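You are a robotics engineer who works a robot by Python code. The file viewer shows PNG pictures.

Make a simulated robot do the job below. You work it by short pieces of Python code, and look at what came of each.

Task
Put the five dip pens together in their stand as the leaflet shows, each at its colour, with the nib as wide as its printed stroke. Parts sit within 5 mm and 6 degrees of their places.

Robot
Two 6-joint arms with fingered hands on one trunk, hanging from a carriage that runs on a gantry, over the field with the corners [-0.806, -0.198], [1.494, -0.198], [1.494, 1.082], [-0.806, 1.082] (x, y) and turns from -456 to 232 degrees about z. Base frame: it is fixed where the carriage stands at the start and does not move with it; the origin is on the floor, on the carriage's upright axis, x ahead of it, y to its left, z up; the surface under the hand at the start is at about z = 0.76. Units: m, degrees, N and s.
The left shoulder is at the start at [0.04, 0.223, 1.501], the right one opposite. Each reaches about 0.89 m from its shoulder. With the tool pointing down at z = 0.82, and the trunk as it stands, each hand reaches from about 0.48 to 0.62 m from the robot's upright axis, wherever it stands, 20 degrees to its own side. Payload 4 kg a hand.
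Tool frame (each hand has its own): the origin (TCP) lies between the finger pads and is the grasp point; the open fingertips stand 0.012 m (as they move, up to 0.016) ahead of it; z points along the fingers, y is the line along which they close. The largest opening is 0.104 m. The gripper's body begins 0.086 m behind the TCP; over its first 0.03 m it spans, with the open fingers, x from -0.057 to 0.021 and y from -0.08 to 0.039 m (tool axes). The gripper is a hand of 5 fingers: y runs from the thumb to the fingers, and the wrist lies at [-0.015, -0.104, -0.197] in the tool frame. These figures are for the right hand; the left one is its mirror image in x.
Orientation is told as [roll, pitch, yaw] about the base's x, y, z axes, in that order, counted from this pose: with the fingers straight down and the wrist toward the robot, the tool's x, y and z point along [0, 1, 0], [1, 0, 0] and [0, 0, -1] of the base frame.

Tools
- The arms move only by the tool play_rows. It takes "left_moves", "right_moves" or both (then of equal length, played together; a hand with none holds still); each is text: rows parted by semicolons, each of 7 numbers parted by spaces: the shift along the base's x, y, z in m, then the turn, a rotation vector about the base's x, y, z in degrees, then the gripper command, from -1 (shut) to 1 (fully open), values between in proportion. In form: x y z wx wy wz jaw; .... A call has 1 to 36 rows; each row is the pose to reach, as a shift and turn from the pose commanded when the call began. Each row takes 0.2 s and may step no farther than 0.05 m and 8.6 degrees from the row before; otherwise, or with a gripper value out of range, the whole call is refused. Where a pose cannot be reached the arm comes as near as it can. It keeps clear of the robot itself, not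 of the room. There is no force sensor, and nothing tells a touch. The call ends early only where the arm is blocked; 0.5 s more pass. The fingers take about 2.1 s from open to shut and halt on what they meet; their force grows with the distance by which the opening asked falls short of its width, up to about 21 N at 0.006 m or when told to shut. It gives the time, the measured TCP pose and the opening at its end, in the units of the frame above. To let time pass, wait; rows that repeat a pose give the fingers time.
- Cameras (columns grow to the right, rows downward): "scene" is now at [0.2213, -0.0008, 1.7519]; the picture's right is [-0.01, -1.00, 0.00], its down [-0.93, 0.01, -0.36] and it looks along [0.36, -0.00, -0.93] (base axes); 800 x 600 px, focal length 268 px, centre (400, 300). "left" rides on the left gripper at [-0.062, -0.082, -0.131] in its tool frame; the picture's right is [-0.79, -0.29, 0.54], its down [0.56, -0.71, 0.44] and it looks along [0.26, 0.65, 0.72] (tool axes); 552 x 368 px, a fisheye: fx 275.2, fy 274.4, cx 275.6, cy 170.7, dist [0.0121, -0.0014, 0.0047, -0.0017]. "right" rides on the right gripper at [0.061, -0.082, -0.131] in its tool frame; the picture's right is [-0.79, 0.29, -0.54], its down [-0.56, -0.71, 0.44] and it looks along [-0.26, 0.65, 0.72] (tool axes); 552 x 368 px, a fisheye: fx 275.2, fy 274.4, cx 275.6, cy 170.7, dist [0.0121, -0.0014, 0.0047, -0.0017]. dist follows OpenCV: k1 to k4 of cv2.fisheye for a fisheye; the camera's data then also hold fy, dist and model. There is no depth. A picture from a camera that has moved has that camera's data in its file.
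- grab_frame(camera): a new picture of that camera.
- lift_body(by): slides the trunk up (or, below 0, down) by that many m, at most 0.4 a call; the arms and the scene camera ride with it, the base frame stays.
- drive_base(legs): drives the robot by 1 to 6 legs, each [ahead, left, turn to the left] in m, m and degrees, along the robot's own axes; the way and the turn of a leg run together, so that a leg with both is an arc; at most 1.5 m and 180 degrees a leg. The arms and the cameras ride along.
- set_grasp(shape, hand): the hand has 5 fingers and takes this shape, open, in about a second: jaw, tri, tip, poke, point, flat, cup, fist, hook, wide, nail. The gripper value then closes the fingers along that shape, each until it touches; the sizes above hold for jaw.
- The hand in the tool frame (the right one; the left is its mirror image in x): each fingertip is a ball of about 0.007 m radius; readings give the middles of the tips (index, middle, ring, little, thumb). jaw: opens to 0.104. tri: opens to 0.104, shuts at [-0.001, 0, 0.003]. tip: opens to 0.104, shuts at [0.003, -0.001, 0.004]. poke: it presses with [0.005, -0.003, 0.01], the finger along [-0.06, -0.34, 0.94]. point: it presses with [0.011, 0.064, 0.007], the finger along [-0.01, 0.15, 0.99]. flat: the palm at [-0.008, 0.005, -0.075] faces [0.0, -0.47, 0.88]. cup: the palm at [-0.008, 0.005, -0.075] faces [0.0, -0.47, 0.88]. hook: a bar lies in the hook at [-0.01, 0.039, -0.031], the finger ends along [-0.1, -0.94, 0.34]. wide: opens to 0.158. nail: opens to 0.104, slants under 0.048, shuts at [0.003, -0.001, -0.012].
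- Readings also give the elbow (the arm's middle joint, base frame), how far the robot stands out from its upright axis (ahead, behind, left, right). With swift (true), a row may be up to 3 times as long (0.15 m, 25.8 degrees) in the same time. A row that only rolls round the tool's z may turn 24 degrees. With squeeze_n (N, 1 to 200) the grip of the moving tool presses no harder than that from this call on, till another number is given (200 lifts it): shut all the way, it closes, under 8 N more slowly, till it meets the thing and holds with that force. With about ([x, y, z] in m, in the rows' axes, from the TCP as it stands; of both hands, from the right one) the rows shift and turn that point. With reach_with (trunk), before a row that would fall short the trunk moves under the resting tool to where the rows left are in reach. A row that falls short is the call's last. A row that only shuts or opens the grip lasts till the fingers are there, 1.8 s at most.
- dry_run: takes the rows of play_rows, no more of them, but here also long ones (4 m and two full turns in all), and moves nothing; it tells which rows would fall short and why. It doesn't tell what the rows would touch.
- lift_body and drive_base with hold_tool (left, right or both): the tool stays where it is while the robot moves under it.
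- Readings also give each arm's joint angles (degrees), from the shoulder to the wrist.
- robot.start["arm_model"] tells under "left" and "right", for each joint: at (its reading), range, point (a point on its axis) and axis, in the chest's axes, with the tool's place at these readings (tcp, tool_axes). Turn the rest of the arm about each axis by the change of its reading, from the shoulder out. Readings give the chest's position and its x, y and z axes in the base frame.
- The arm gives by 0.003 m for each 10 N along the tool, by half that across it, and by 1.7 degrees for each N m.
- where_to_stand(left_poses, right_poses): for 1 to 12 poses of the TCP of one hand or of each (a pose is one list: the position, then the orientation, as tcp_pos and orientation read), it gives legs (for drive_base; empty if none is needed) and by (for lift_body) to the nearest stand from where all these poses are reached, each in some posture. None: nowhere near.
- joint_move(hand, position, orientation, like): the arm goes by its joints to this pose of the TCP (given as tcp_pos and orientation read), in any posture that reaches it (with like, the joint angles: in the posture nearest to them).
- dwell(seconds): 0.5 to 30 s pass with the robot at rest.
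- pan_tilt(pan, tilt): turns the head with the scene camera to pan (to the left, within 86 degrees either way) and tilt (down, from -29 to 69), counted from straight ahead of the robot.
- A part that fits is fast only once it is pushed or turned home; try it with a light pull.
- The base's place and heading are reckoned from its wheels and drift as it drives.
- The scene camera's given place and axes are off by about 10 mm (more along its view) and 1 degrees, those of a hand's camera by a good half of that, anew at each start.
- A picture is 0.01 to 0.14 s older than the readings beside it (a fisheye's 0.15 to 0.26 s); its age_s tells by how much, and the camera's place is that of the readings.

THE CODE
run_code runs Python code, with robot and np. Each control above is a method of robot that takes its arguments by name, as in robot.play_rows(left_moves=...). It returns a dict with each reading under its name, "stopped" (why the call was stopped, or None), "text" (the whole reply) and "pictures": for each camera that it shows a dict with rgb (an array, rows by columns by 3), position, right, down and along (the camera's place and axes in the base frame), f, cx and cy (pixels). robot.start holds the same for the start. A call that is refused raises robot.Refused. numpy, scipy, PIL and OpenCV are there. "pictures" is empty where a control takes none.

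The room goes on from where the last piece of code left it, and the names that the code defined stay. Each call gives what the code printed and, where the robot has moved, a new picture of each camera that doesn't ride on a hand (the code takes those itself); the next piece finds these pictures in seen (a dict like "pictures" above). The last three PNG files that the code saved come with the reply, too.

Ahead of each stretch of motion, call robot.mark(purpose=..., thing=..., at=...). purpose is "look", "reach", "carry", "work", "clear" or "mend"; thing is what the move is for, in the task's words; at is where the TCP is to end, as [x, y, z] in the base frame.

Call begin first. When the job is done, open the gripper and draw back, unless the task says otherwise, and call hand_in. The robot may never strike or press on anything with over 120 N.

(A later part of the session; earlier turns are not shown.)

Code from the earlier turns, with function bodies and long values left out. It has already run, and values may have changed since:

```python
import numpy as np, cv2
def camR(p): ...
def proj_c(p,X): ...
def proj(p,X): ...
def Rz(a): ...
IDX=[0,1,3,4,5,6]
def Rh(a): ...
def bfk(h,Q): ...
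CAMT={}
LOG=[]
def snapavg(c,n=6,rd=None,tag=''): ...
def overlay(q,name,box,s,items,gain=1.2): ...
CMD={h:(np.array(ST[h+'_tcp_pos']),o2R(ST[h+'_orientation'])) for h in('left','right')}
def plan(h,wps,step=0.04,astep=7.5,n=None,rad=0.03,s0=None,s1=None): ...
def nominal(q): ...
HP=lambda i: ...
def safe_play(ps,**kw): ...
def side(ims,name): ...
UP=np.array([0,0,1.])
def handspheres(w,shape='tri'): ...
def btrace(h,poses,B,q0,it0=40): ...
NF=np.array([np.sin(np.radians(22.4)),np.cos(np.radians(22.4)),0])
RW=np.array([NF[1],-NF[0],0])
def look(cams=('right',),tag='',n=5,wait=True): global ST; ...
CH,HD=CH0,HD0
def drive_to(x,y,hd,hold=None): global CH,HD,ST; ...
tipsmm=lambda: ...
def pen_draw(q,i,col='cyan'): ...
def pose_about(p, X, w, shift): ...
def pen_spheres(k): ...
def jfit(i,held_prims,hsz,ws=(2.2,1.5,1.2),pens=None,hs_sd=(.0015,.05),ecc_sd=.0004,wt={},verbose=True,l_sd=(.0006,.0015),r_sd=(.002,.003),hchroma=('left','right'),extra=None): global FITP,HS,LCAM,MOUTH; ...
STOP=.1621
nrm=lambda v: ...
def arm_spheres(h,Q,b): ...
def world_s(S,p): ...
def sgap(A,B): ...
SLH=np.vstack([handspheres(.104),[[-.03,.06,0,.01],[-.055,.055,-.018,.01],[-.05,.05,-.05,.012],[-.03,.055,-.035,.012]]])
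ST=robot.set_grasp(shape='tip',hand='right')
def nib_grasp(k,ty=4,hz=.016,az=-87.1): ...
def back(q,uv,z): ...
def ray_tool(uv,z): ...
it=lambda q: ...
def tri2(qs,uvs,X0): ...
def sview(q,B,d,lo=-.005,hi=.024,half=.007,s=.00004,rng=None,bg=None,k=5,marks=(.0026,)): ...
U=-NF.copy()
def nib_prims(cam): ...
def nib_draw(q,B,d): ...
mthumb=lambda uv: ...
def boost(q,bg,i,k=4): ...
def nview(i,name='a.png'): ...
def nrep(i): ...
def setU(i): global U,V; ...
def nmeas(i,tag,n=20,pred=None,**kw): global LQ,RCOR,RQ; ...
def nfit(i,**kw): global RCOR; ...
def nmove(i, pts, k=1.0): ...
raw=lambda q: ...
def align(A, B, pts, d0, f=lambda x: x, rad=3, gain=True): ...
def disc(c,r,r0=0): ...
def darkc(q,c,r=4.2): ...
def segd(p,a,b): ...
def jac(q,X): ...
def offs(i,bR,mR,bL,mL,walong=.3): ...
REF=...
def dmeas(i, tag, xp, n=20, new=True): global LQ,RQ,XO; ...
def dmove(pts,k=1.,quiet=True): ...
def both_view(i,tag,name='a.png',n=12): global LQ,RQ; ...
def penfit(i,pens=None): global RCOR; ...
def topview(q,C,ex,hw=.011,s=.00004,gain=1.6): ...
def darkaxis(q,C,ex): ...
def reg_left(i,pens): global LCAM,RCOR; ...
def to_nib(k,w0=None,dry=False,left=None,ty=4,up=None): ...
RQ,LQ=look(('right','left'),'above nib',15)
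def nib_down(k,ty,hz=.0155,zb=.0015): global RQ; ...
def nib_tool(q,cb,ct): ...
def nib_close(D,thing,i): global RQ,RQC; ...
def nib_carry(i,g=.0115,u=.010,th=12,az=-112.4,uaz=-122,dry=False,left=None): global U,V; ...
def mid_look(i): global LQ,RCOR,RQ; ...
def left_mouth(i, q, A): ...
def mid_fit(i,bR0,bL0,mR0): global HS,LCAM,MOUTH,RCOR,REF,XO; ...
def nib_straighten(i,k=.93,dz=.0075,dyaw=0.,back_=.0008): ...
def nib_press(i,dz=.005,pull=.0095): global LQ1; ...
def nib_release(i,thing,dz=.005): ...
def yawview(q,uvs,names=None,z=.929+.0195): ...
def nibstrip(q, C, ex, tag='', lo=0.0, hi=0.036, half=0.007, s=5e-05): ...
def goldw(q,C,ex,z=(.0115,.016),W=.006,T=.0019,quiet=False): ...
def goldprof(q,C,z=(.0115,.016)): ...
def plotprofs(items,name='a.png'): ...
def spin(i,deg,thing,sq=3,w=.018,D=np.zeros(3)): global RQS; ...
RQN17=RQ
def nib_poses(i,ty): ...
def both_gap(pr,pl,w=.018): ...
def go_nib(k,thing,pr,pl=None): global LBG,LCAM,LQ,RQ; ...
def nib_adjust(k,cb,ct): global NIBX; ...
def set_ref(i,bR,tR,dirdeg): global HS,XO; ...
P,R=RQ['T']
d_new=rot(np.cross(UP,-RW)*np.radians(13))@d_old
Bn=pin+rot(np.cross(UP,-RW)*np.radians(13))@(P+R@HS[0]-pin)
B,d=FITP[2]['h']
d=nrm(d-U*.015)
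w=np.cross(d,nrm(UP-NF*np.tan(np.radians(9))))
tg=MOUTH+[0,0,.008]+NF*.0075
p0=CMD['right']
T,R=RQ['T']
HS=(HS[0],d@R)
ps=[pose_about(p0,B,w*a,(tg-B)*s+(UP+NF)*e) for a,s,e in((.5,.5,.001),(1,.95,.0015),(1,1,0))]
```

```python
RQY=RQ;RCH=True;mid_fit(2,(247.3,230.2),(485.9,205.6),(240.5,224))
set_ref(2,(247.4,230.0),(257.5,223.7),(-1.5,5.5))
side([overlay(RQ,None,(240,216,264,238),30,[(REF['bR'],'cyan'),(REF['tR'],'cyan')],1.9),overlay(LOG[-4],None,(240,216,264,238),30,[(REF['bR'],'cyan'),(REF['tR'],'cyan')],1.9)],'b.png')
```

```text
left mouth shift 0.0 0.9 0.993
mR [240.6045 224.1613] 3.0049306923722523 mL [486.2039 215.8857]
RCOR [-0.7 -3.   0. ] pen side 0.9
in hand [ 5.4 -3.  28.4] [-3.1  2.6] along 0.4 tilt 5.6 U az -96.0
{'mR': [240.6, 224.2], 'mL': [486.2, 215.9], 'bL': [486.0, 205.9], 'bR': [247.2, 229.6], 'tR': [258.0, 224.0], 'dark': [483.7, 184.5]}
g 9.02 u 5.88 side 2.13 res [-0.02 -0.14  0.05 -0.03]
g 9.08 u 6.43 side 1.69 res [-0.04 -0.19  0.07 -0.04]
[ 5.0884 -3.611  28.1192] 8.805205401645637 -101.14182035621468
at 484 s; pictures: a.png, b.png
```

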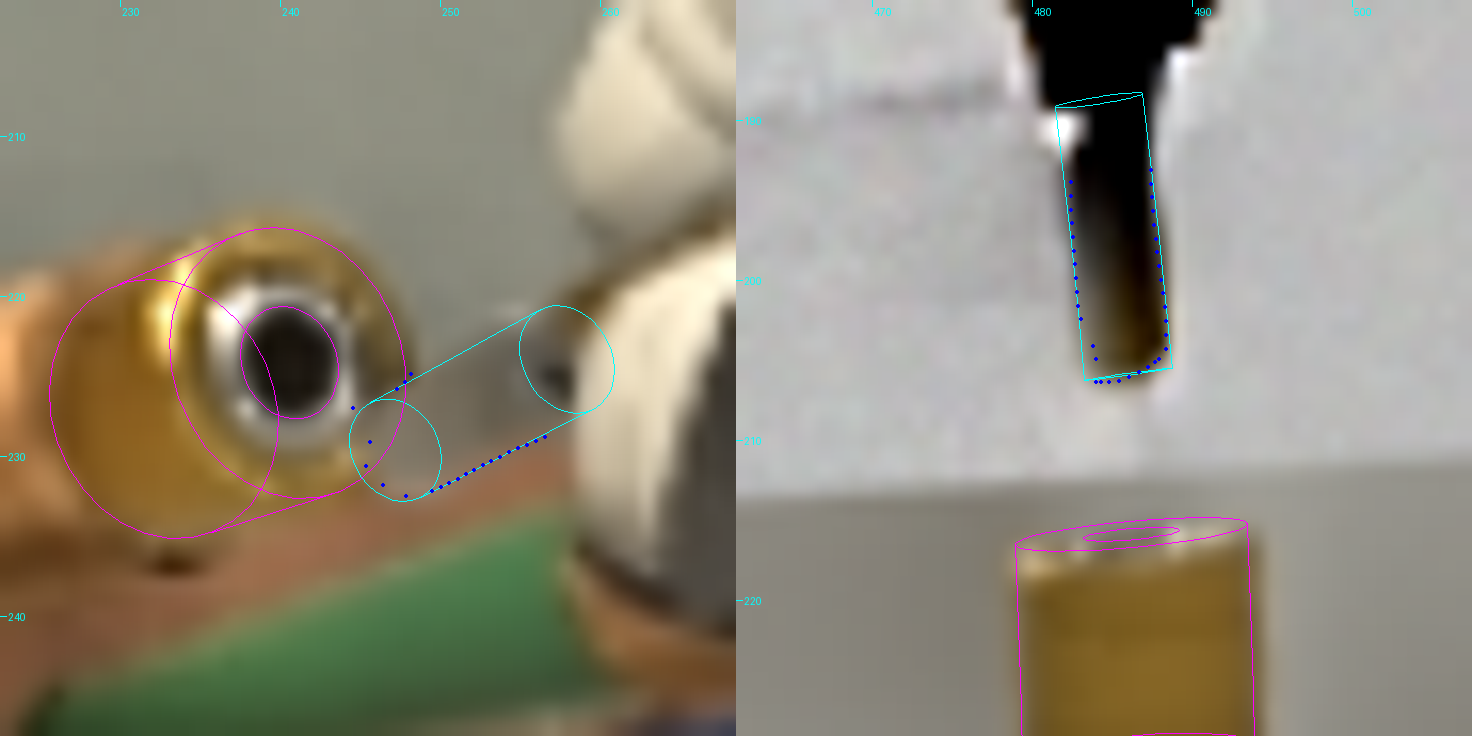

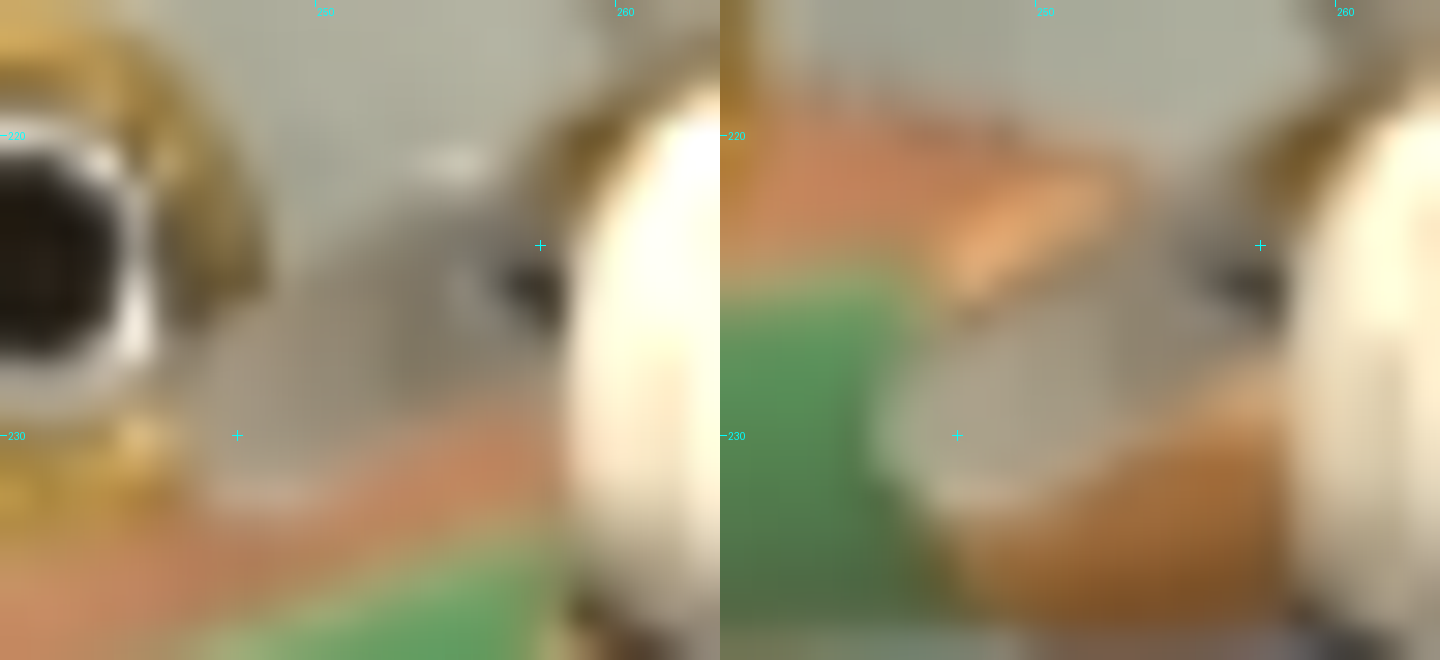

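```python
REF['bR']=np.array([247.4,229.8]);XO=offs(2,REF['bR'],REF['mR'],REF['bL'],REF['mL'])
xp=dmove([(6.2,5),(4.2,3.6),(3.4,3)],k=.75);dmeas(2,'nib low 2',xp)
```

```text
g 9.06 u 6.28 side 1.64 res [-0.04 -0.19  0.07 -0.04]
lag [ 1.2 -0.7 -1.5]
mR [244.53 225.65] bL [486.7  213.39] pen shift L [-0.04  0.03] err [1.  6.2 6.8]
g 2.50 u 3.77 side 0.52 res [-0.04 -0.18  0.06 -0.04]
at 485 s; pictures: scene, a.png
```

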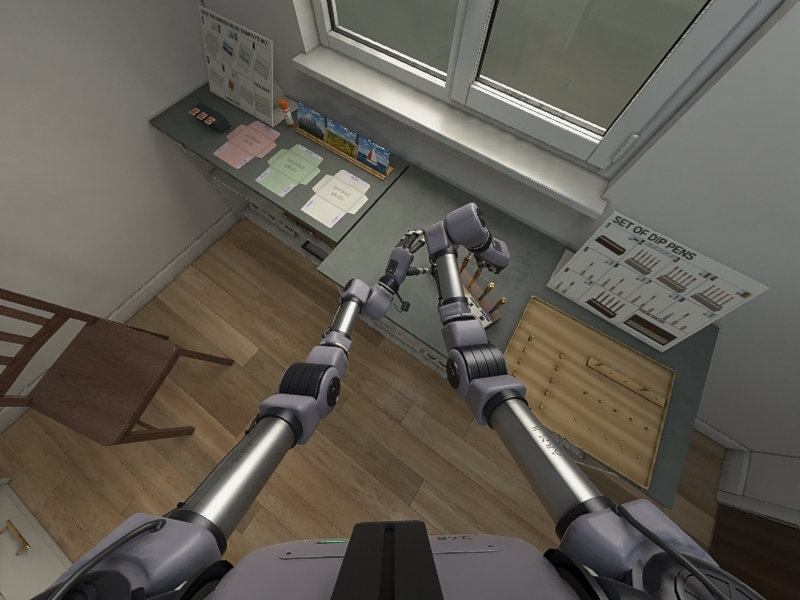

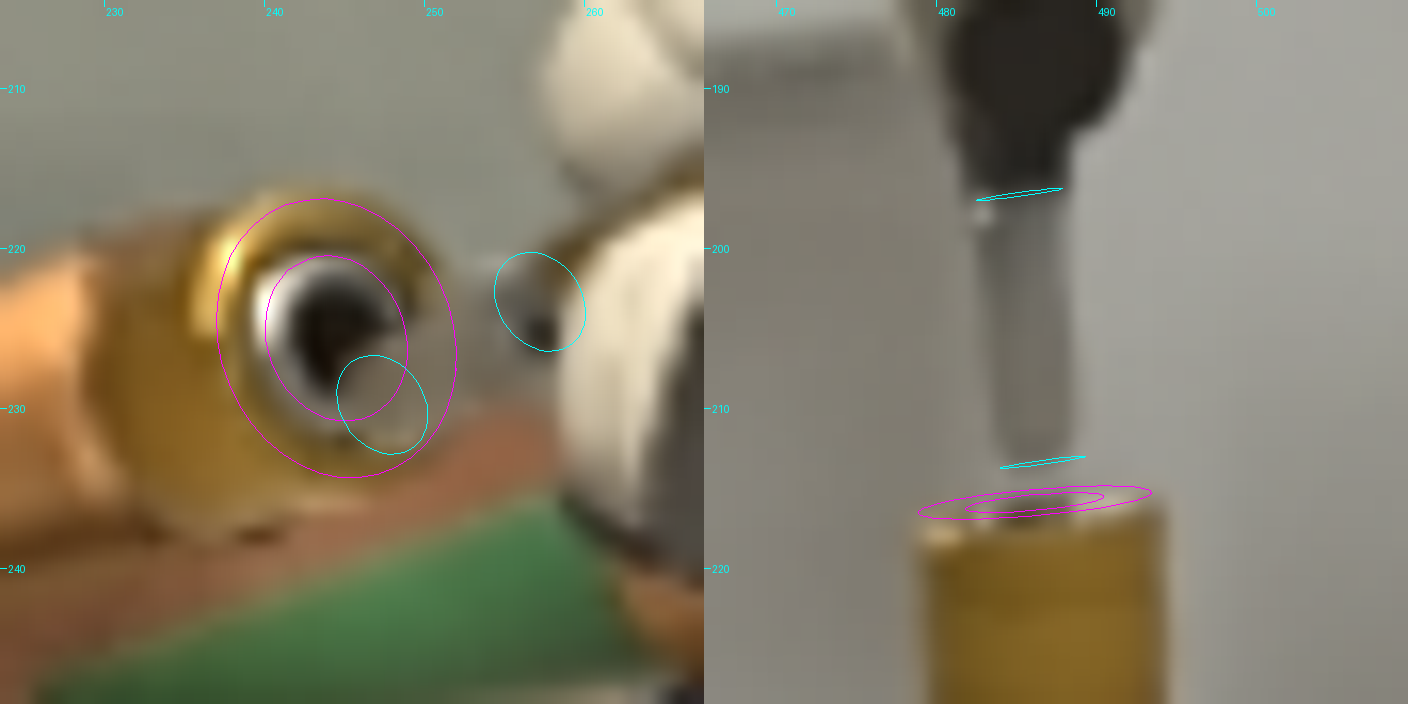

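```python
def lprof(q,c,ys,hw=14):
    out=[]
    for y in ys:
        I=raw(q)[y-1:y+2,c-hw:c+hw].mean(0);x=np.arange(c-hw,c+hw);xs=np.arange(c-hw+1,c+hw-2,.05);from scipy.interpolate import CubicSpline
        G=CubicSpline(x,I[:,1:].mean(1)).derivative()(xs);a,b_=xs[np.argmin(G)],xs[np.argmax(G)];out.append((y,round(a,2),round(b_,2),round((a+b_)/2,2)))
    return out
print(lprof(LQ,486,[200,203,206,209,211],8));print(lprof(LQ,486,[221,223,225,227]))
REF['bL']=REF['bL']-[.35,0];REF['mL']=REF['mL']+[.2,0];dmeas(2,'',XO,new=False)
```

```text
[(200, np.float64(482.55), np.float64(488.15), np.float64(485.35)), (203, np.float64(482.75), np.float64(488.45), np.float64(485.6)), (206, np.float64(483.15), np.float64(488.55), np.float64(485.85)), (209, np.float64(483.45), np.float64(488.6), np.float64(486.03)), (211, np.float64(483.55), np.float64(488.55), np.float64(486.05))]
[(221, np.float64(479.3), np.float64(494.4), np.float64(486.85)), (223, np.float64(479.35), np.float64(494.45), np.float64(486.9)), (225, np.float64(479.4), np.float64(494.45), np.float64(486.93)), (227, np.float64(479.5), np.float64(494.45), np.float64(486.98))]
mR [244.53 225.65] bL [486.35 213.39] pen shift L [-0.04  0.03] err [1.  6.2 6.8]
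g 2.60 u 3.93 side 1.03 res [-0.07 -0.34  0.12 -0.08]
at 485 s; pictures: a.png
```

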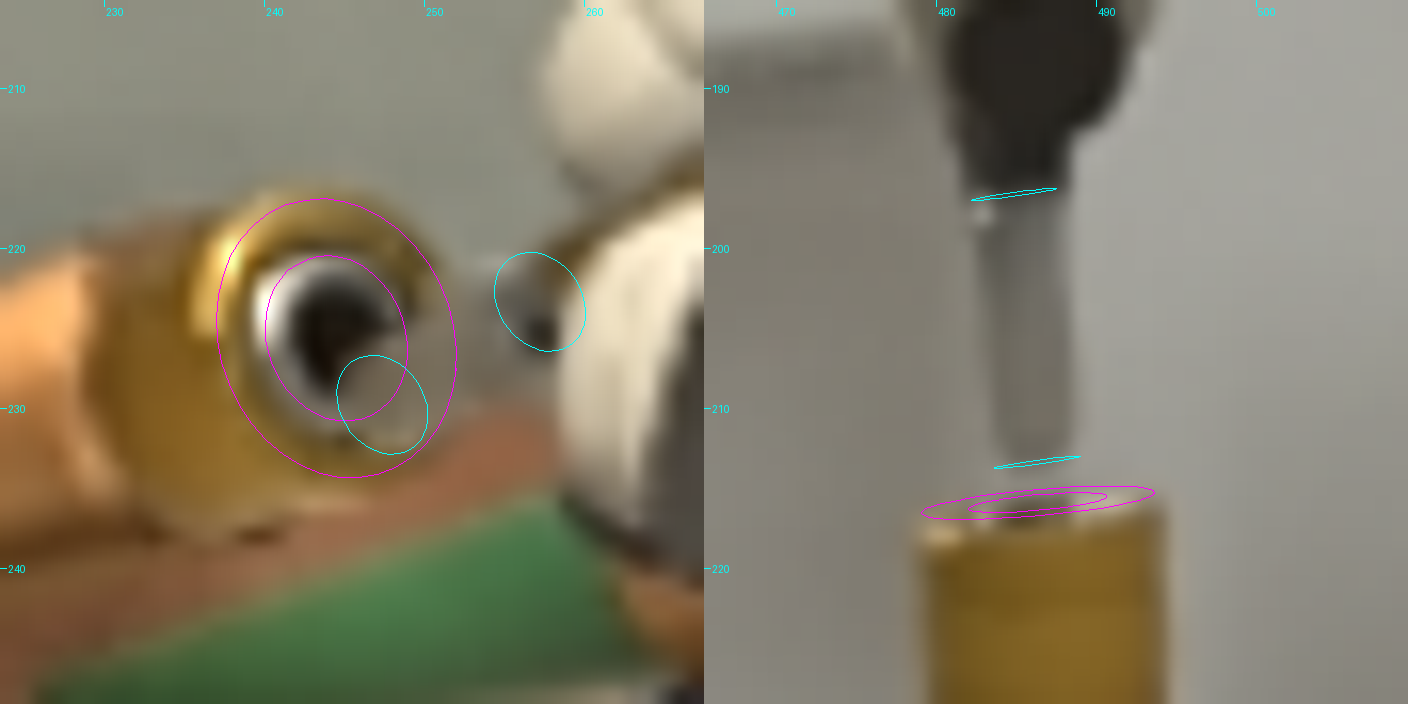

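```python
REF['mL']=REF['mL']+[.25,0];dmeas(2,'',XO,new=False)
xp=dmove([(2.3,2.4),(1.9,1.4)],k=.9);dmeas(2,'nib low 2',xp);print(lprof(LQ,486,[203,207,211],8))
```

```text
mR [244.53 225.65] bL [486.35 213.39] pen shift L [-0.04  0.03] err [1.  6.2 6.8]
g 2.64 u 4.00 side 1.26 res [-0.08 -0.41  0.14 -0.1 ]
lag [-1.8  0.1 -0.4]
mR [244.48 229.44] bL [486.87 214.65] pen shift L [-0.01  0.  ] err [0.5 6.8 7. ]
g 1.23 u 1.15 side -0.08 res [-0.1  -0.54  0.19 -0.13]
[(203, np.float64(483.5), np.float64(488.65), np.float64(486.08)), (207, np.float64(483.55), np.float64(489.3), np.float64(486.43)), (211, np.float64(484.15), np.float64(489.45), np.float64(486.8))]
at 486 s; pictures: scene, a.png
```

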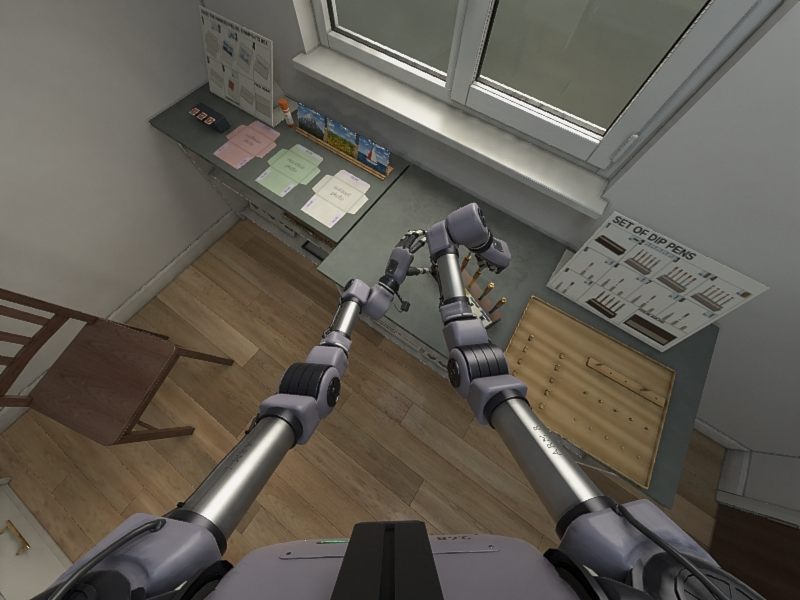

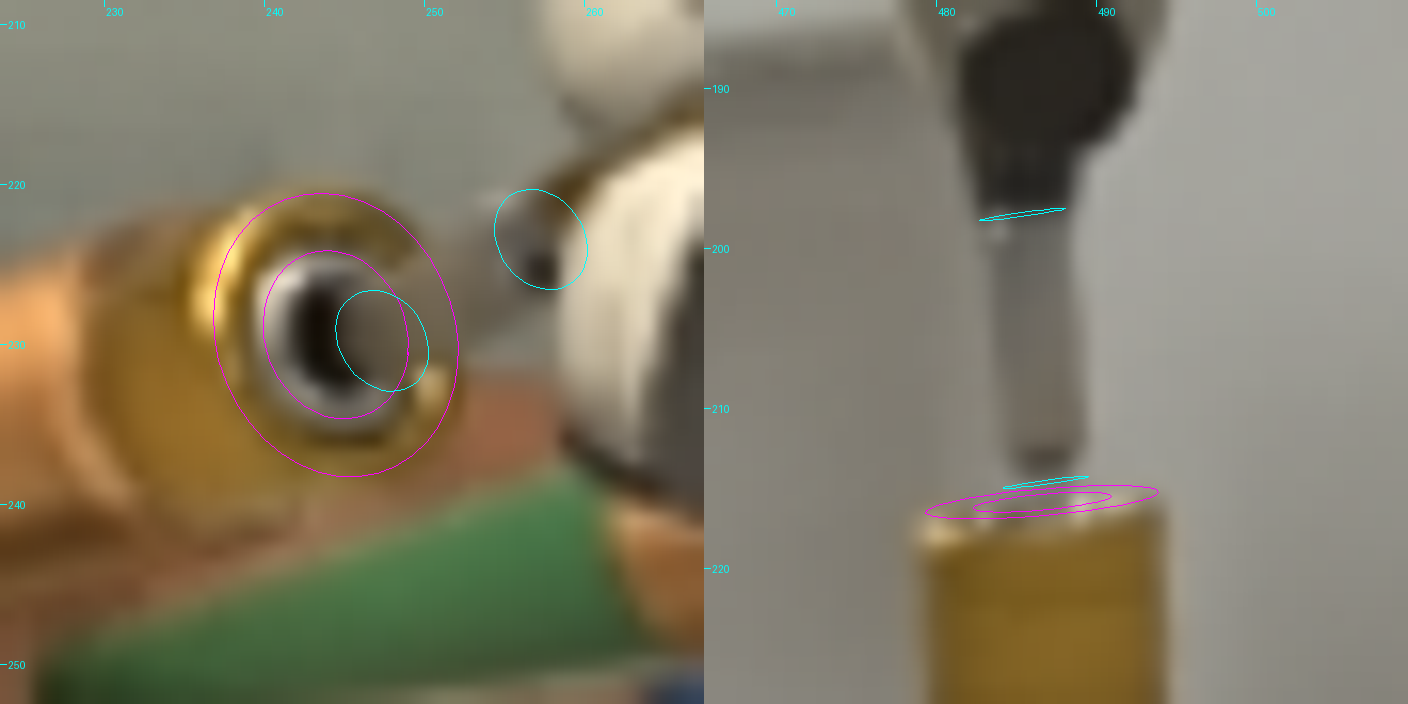

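```python
robot.mark(purpose="work",thing="6 mm nib",at=list(np.array(ST['right_tcp_pos'])-[0,0,.013]))
xp=dmove([(.5,.5),(-.4,.05),(-1.3,-.15),(-2.2,-.25),(-3,-.25)],k=0);dmeas(2,'nib hook 2',xp*[0,0,1]);print(tipsmm())
```

```text
lag [0.9 0.1 0.4]
mR [248.83 229.57] bL [487.07 219.67] pen shift L [ 0.18 -0.06] err [1.3 6.3 8.1]
g -3.18 u -0.03 side -0.18 res [-0.05 -0.3   0.1  -0.07]
[[6.1, 5.0, 3.6], [-10.5, -3.2, -57.4], [-0.2, -6.9, 2.5]]
at 488 s; pictures: scene, a.png
```

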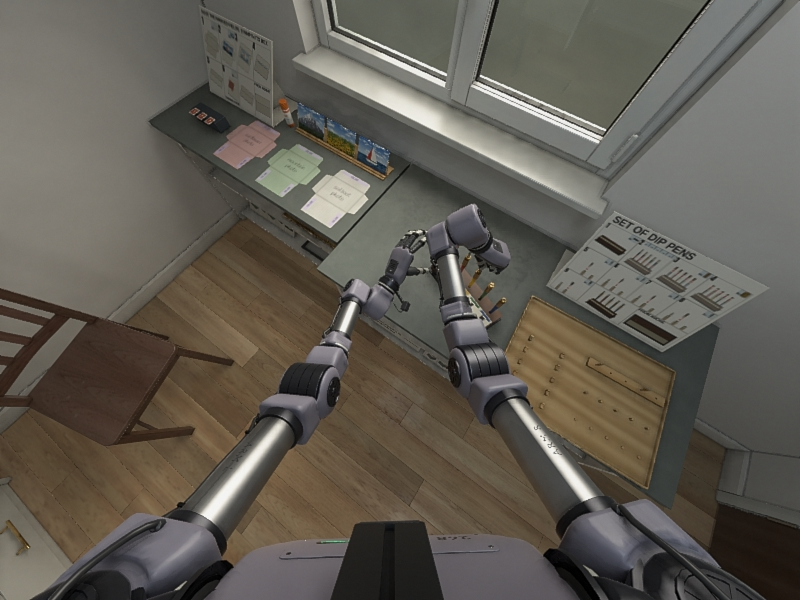

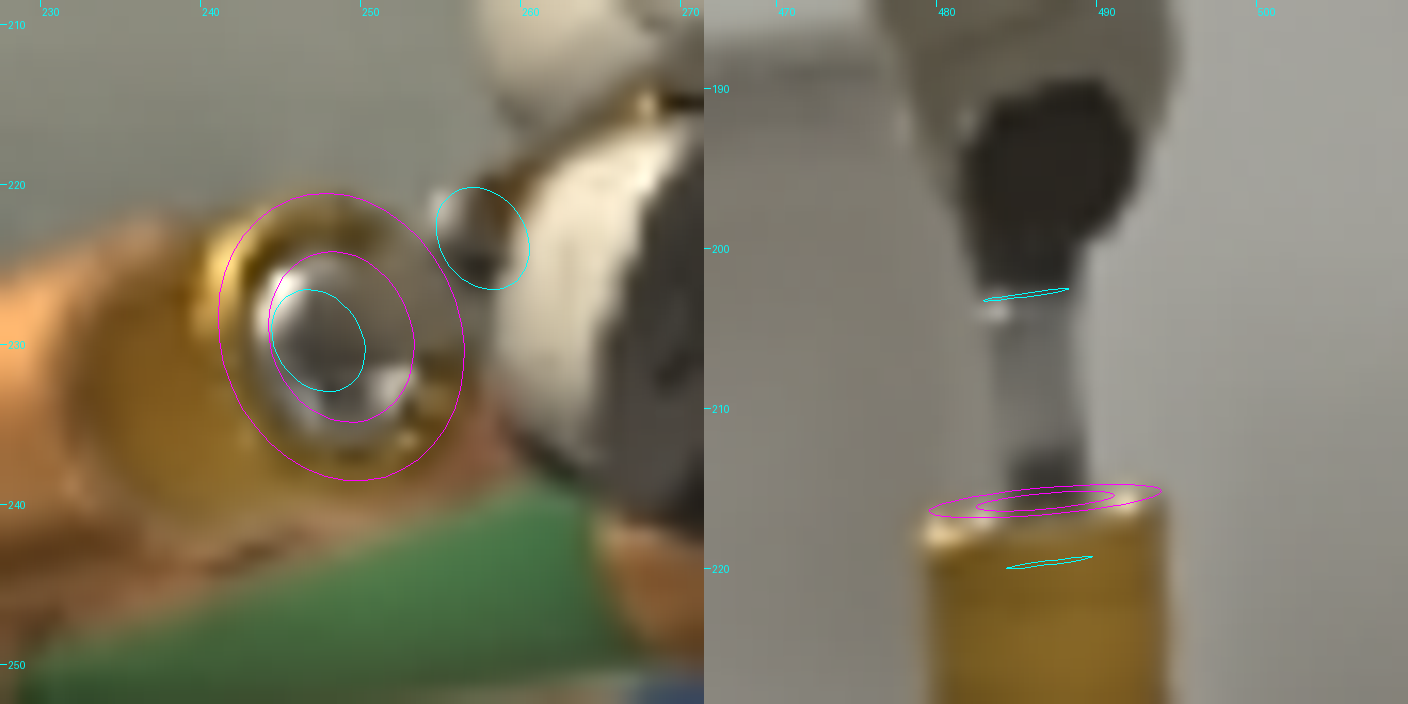

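```python
nib_straighten(2,k=.85,dz=.0078,back_=.0003)
```

```text
[ 33.4 -12.1  56.7 -51.3 -93.8  90.2   0.    6.    8.7  -1. ] 38.0
lag [-1.4  0.4  1.1] [[6.1, 5.0, 3.6], [-10.5, -3.2, -57.4], [-0.2, -6.9, 2.5]] [0.457, -0.1857, 0.9482] [-1.8, -4.7, -139.6]
at 490 s; pictures: scene, a.png
```

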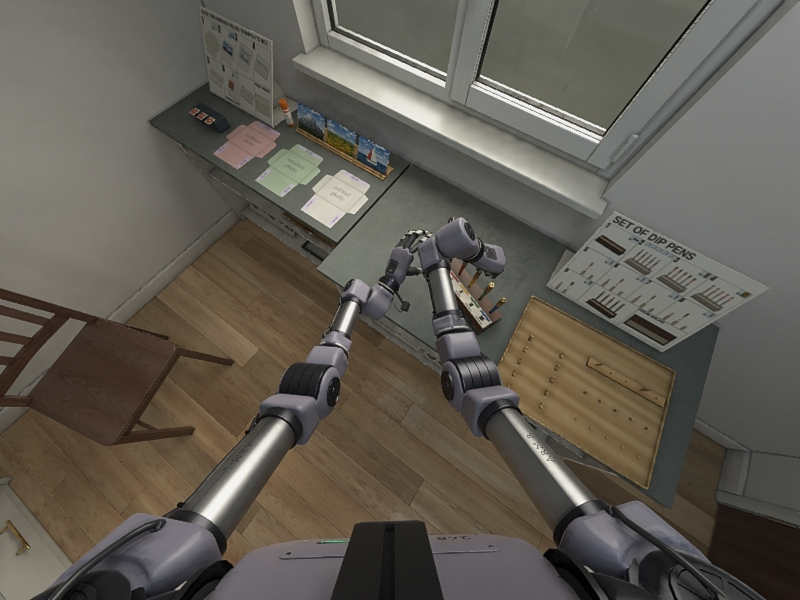

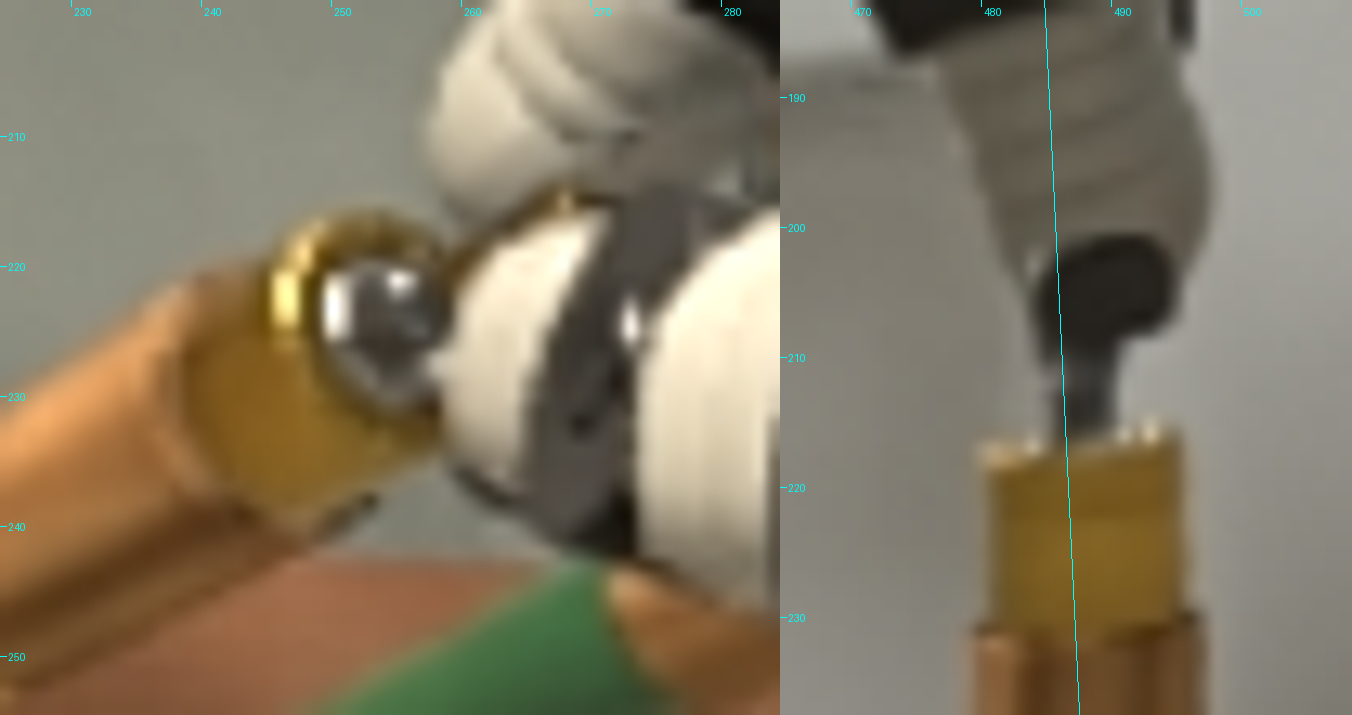

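```python
nib_press(2,dz=.0052)
```

```text
pressed, lag [ 2.1 -1.   3.7] [0.4589, -0.1858, 0.9462]
[[6.3, 4.0, 2.8], [-10.5, -3.2, -57.4], [-0.2, -6.9, 2.5]] [0.4593, -0.1858, 0.9496]
at 492 s; pictures: scene, b.png, a.png
```

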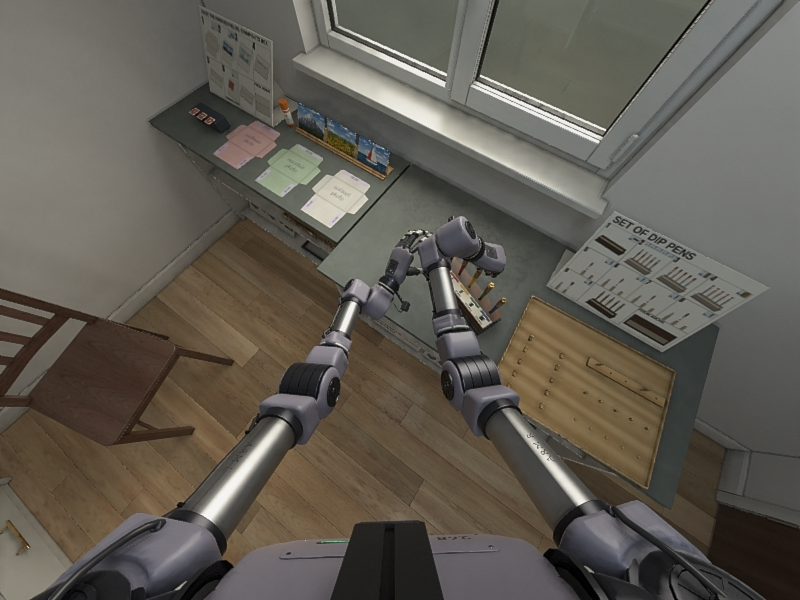

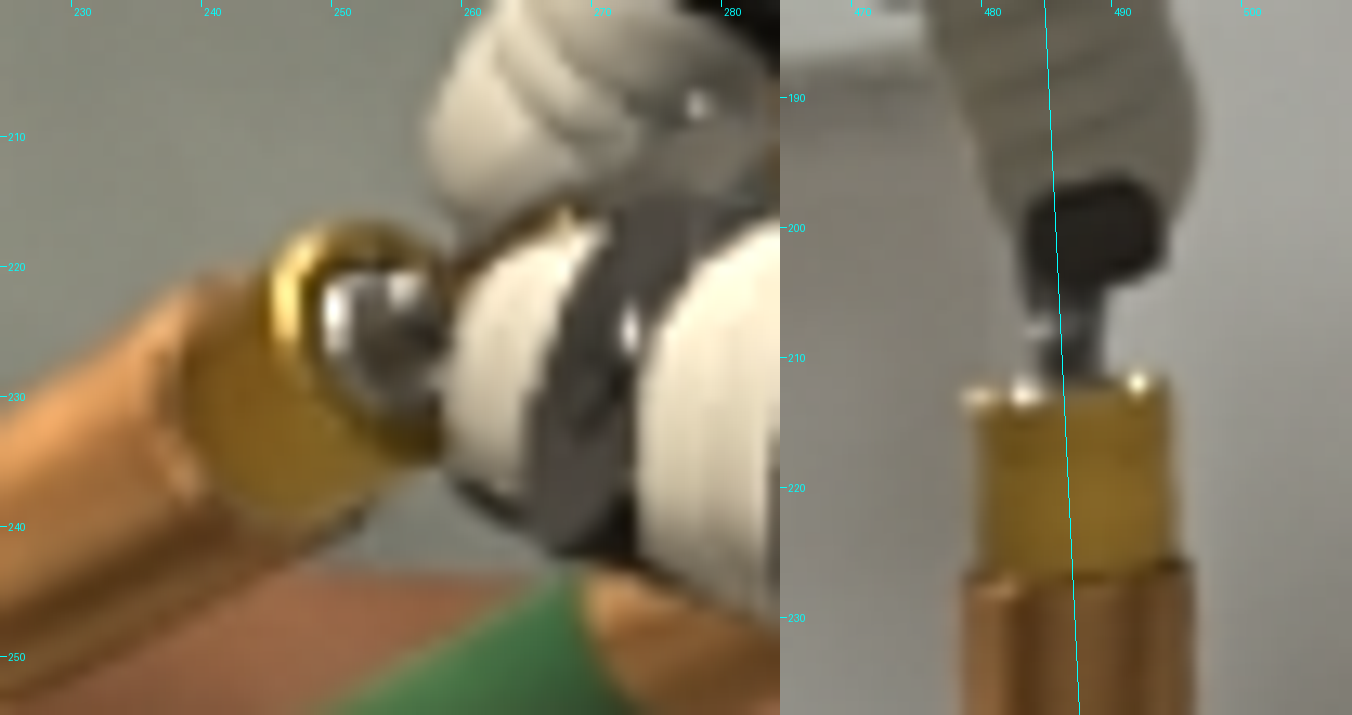

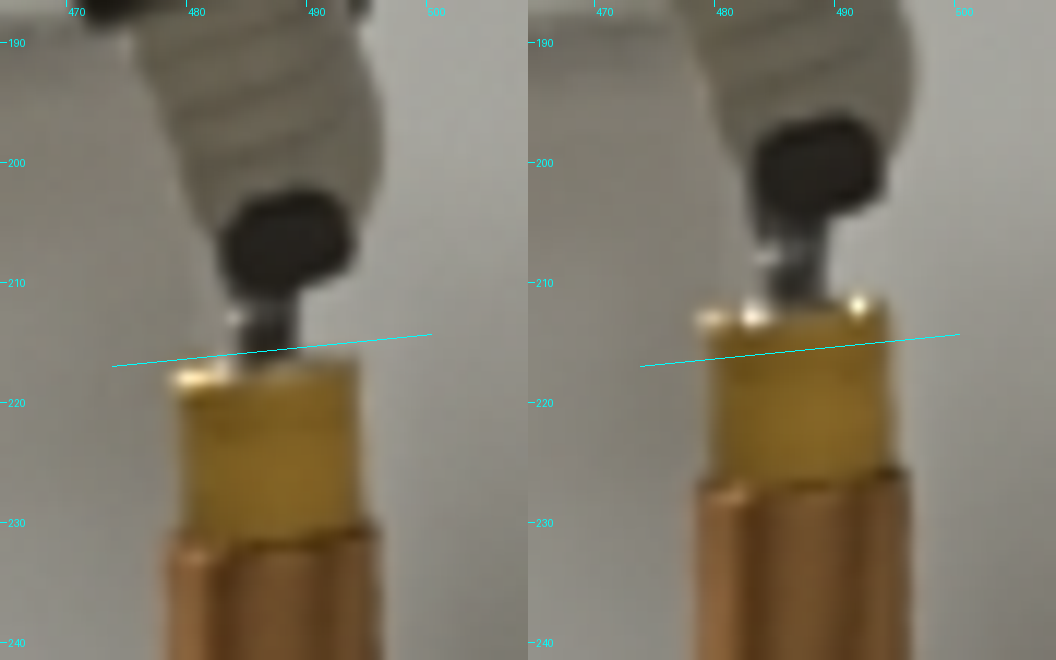

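```python
nib_release(2,"6 mm nib",dz=.0042);RQN18=RQ
cs=[proj(RQ,HP(k)+[0,0,.142])[0].astype(int) for k in(1,0)];print(cs)
side([overlay(RQ,None,(245,198,295,238),12,[],1.5)]+[overlay(RQ,None,(c[0]-20,c[1]-17,c[0]+20,c[1]+23),12,[],1.5) for c in cs],'a.png')
```

```text
[[7.7, 15.0, 4.4], [-10.5, -4.4, -48.4], [0.3, -17.7, 2.9]]
[[188.3675 199.4334]]
[array([188, 199]), array([ 84, 180])]
at 494 s; pictures: scene, b.png, a.png
```

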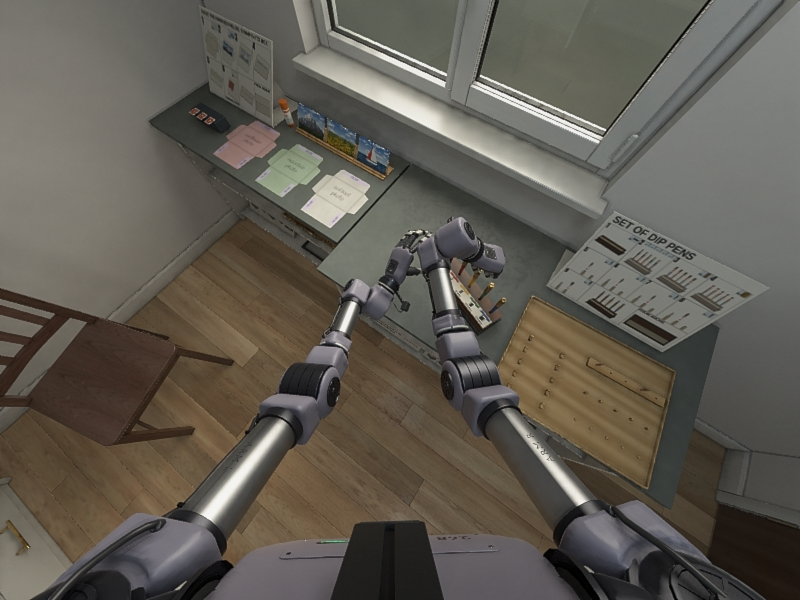

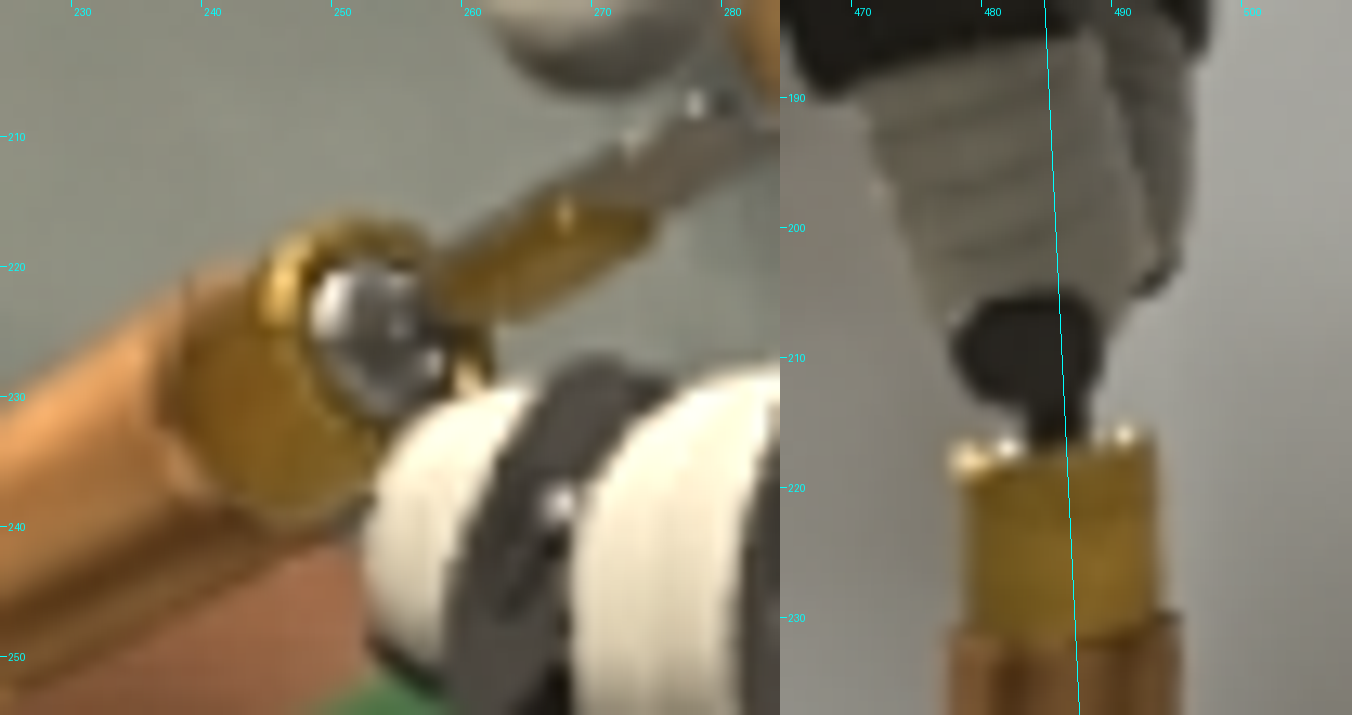

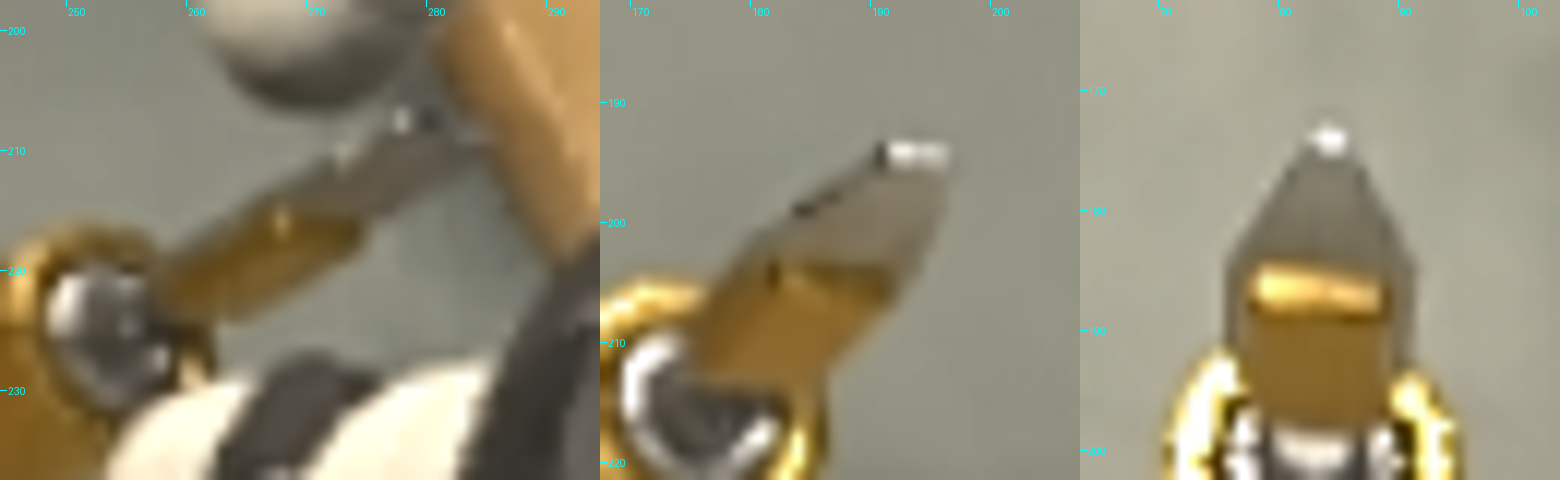

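```python
side([a.resize((a.width*8//9,a.height*8//9)) for a in yawview(RQ,[(271,216.3),(187,204.7),(83.3,186.7)])],'b.png')
plotprofs([(RQN18,(254.2,225.3),.929,RW,'yellow'),(RQN18,(175.7,214),.929,RW,'red'),(RQN17,(253.3,226.2),.929,RW,'red ref')])
def brightaxis(q,C,ex,hw=.0032,hv=.0018):
    a,im,us,vs=topview(q,C,ex);I=im.mean(2);Uu,Vv=np.meshgrid(us,vs);m=(np.abs(Vv)<hv);cols=np.abs(us)<hw;w=np.clip(I-(I[m].max()+np.median(I[m]))/2+15,0,None)*m;cv=(w*Vv).sum(0)[cols]/(w.sum(0)[cols]+1e-9);ok=w.sum(0)[cols]>0
    return round(np.degrees(np.arctan(-np.polyfit(us[cols][ok],cv[ok],1)[0])),1)
print(brightaxis(RQ,back(RQ,np.array([83.3,186.7]),.9485),RW,hw=.0024))
```

```text
5.1
at 494 s; pictures: b.png, a.png
```

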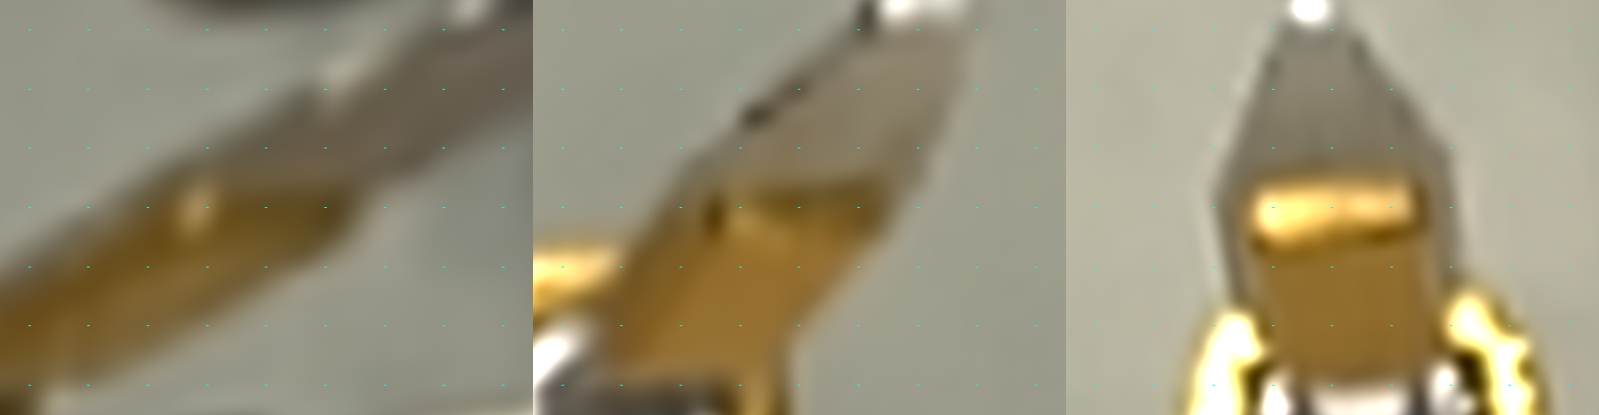

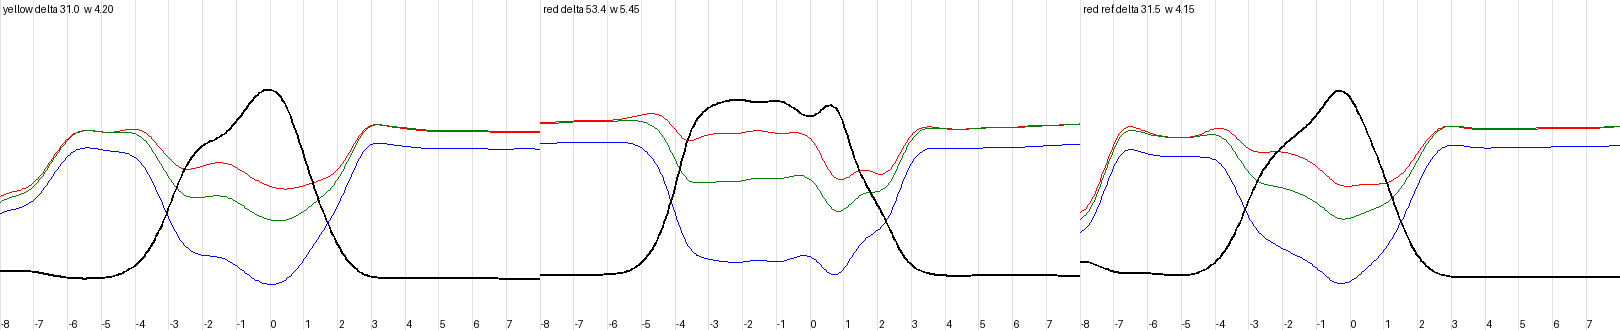

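```python
Qc=np.array(ST['left_joint angles'])[IDX];p_,r_,_,_=bfk('left',Qc[None]);PS_=np.vstack([pen_spheres(k) for k in range(5)])
for bB in ([.27,.48,1.3887,-53],[.25,.495,1.3887,-53],[.24,.51,1.3887,-52],[.23,.5,1.3887,-53],[.22,.5,1.3887,-54]):
    bB=np.array(bB);Pw=bB[:3]+Rz(bB[3])@p_[0];Rw=Rz(bB[3])@r_[0];c=Pw+Rw@CAMT['left'][0];Cm=Rw@CAMT['left'][1];LS_=np.vstack([world_s(SLH,(Pw,Rw)),arm_spheres('left',Qc,bB)]);print(bB,Pw.round(3),'pens gap',round(sgap(LS_,PS_)))
    for i in(3,4):
        v=c-HP(i)-[0,0,.125];rp=nib_poses(i,3);M,SV,QS=btrace('right',rp,[bB],[10,37,55,10,-44,50]);RS=np.vstack([np.vstack([world_s(handspheres(.02,'tip'),p),arm_spheres('right',q[0],bB)]) for p,q in zip(rp[-3:],QS[-3:])])
        print('  ',i,np.linalg.norm(v).round(3),np.degrees(np.arctan2(v[1],v[0])).round(),proj_c(LQ,((HP(i)+[0,0,.125])-c)[None]@Cm).round().tolist(),'gap',round(sgap(LS_,RS)),M[:,0].round(0),SV[:,0].min().round(1))
```

```text
[  0.27     0.48     1.3887 -53.    ] [ 0.568 -0.095  0.944] pens gap 99
   3 0.267 65.0 [[475.0, 211.0]] gap 74 [51. 57. 42. 26. 20. 16. 16. 11.] 7.8
   4 0.275 53.0 [[533.0, 205.0]] gap 106 [35. 48. 55. 26. 20. 10. 13.  9.] 4.6
[  0.25     0.495    1.3887 -53.    ] [ 0.548 -0.08   0.944] pens gap 103
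   3 0.273 70.0 [[450.0, 213.0]] gap 70 [47. 59. 43. 28. 20. 16. 16. 13.] 6.0
   4 0.276 58.0 [[507.0, 207.0]] gap 93 [33. 49. 55. 28. 20. 13. 16. 11.] 4.9
[  0.24     0.51     1.3887 -52.    ] [ 0.548 -0.06   0.944] pens gap 121
   3 0.29 72.0 [[446.0, 212.0]] gap 81 [44. 58. 44. 29. 22. 17. 17. 14.] 4.6
   4 0.291 61.0 [[500.0, 207.0]] gap 99 [29. 47. 55. 29. 22. 14. 17. 15.] 4.7
[  0.23     0.5      1.3887 -53.    ] [ 0.528 -0.075  0.944] pens gap 100
   3 0.271 74.0 [[429.0, 215.0]] gap 66 [46. 57. 42. 29. 19. 15. 15. 12.] 4.3
   4 0.271 62.0 [[487.0, 210.0]] gap 80 [34. 50. 53. 29. 19. 15. 17. 11.] 5.3
[  0.22     0.5      1.3887 -54.    ] [ 0.508 -0.08   0.944] pens gap 90
   3 0.263 78.0 [[408.0, 217.0]] gap 58 [46. 54. 43. 30. 17. 13.  6.  6.] 2.7
   4 0.259 65.0 [[468.0, 213.0]] gap 67 [35. 51. 51. 30. 17. 15. 15. 10.] 5.6
at 494 s; pictures: none, as the robot has not moved
```

```python
P0,Rc=CMD['right'];ps=plan('right',[(P0+[0,-.001,.022],Rc),(P0+[-.01,-.003,.046],Rc)],step=.02,rad=.012,s0=.3);safe_play(ps)
RQN19=snapavg('right',10,ST,'yellow done')
robot.mark(purpose="reach",thing="10 mm nib",at=list(nib_grasp(0)[0]))
drive_to(.235,.491,-53.5);b=np.r_[CH,HD]
RQ,LQ=look(('right','left'),'base B',20);nominal(RQ);nominal(LQ);LCAM=(LQ['position'].copy(),camR(LQ));RQN20=RQ
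cs=[proj(RQ,HP(k)+[0,0,.142])[0].astype(int) for k in(2,1,0)];print(cs)
side([overlay(RQ,None,(0,140,330,330),3,sum([pen_draw(RQ,i) for i in range(5)],[]),1.3),overlay(LQ,None,(300,150,552,350),2.6,sum([pen_draw(LQ,i) for i in range(5)],[]),1.3)],'a.png')
```

```text
right n 5 t 495.7 pos [0.4482, -0.1885, 0.9927] err mm [ 4.3 -0.3 -3.5] deg [-0.5   0.18  0.51] w 0.0181 q [33.8, -12.4, 0.0, 63.7, -52.5, -98.2, 84.4] chest [0.3364, 0.4428, 1.3887]
None [0.2303, 0.4873, -53.4] [0.2335, 0.4878, 1.389] []
left [ 8.3  5.4 -1.4] [ 0.28 -0.15  0.4 ]
right [ 9.8  3.1 -3.3] [-0.41  0.38  0.39]
[array([ 80, 207]), array([  1, 190]), array([-66, 171])]
at 498 s; pictures: scene, a.png
```

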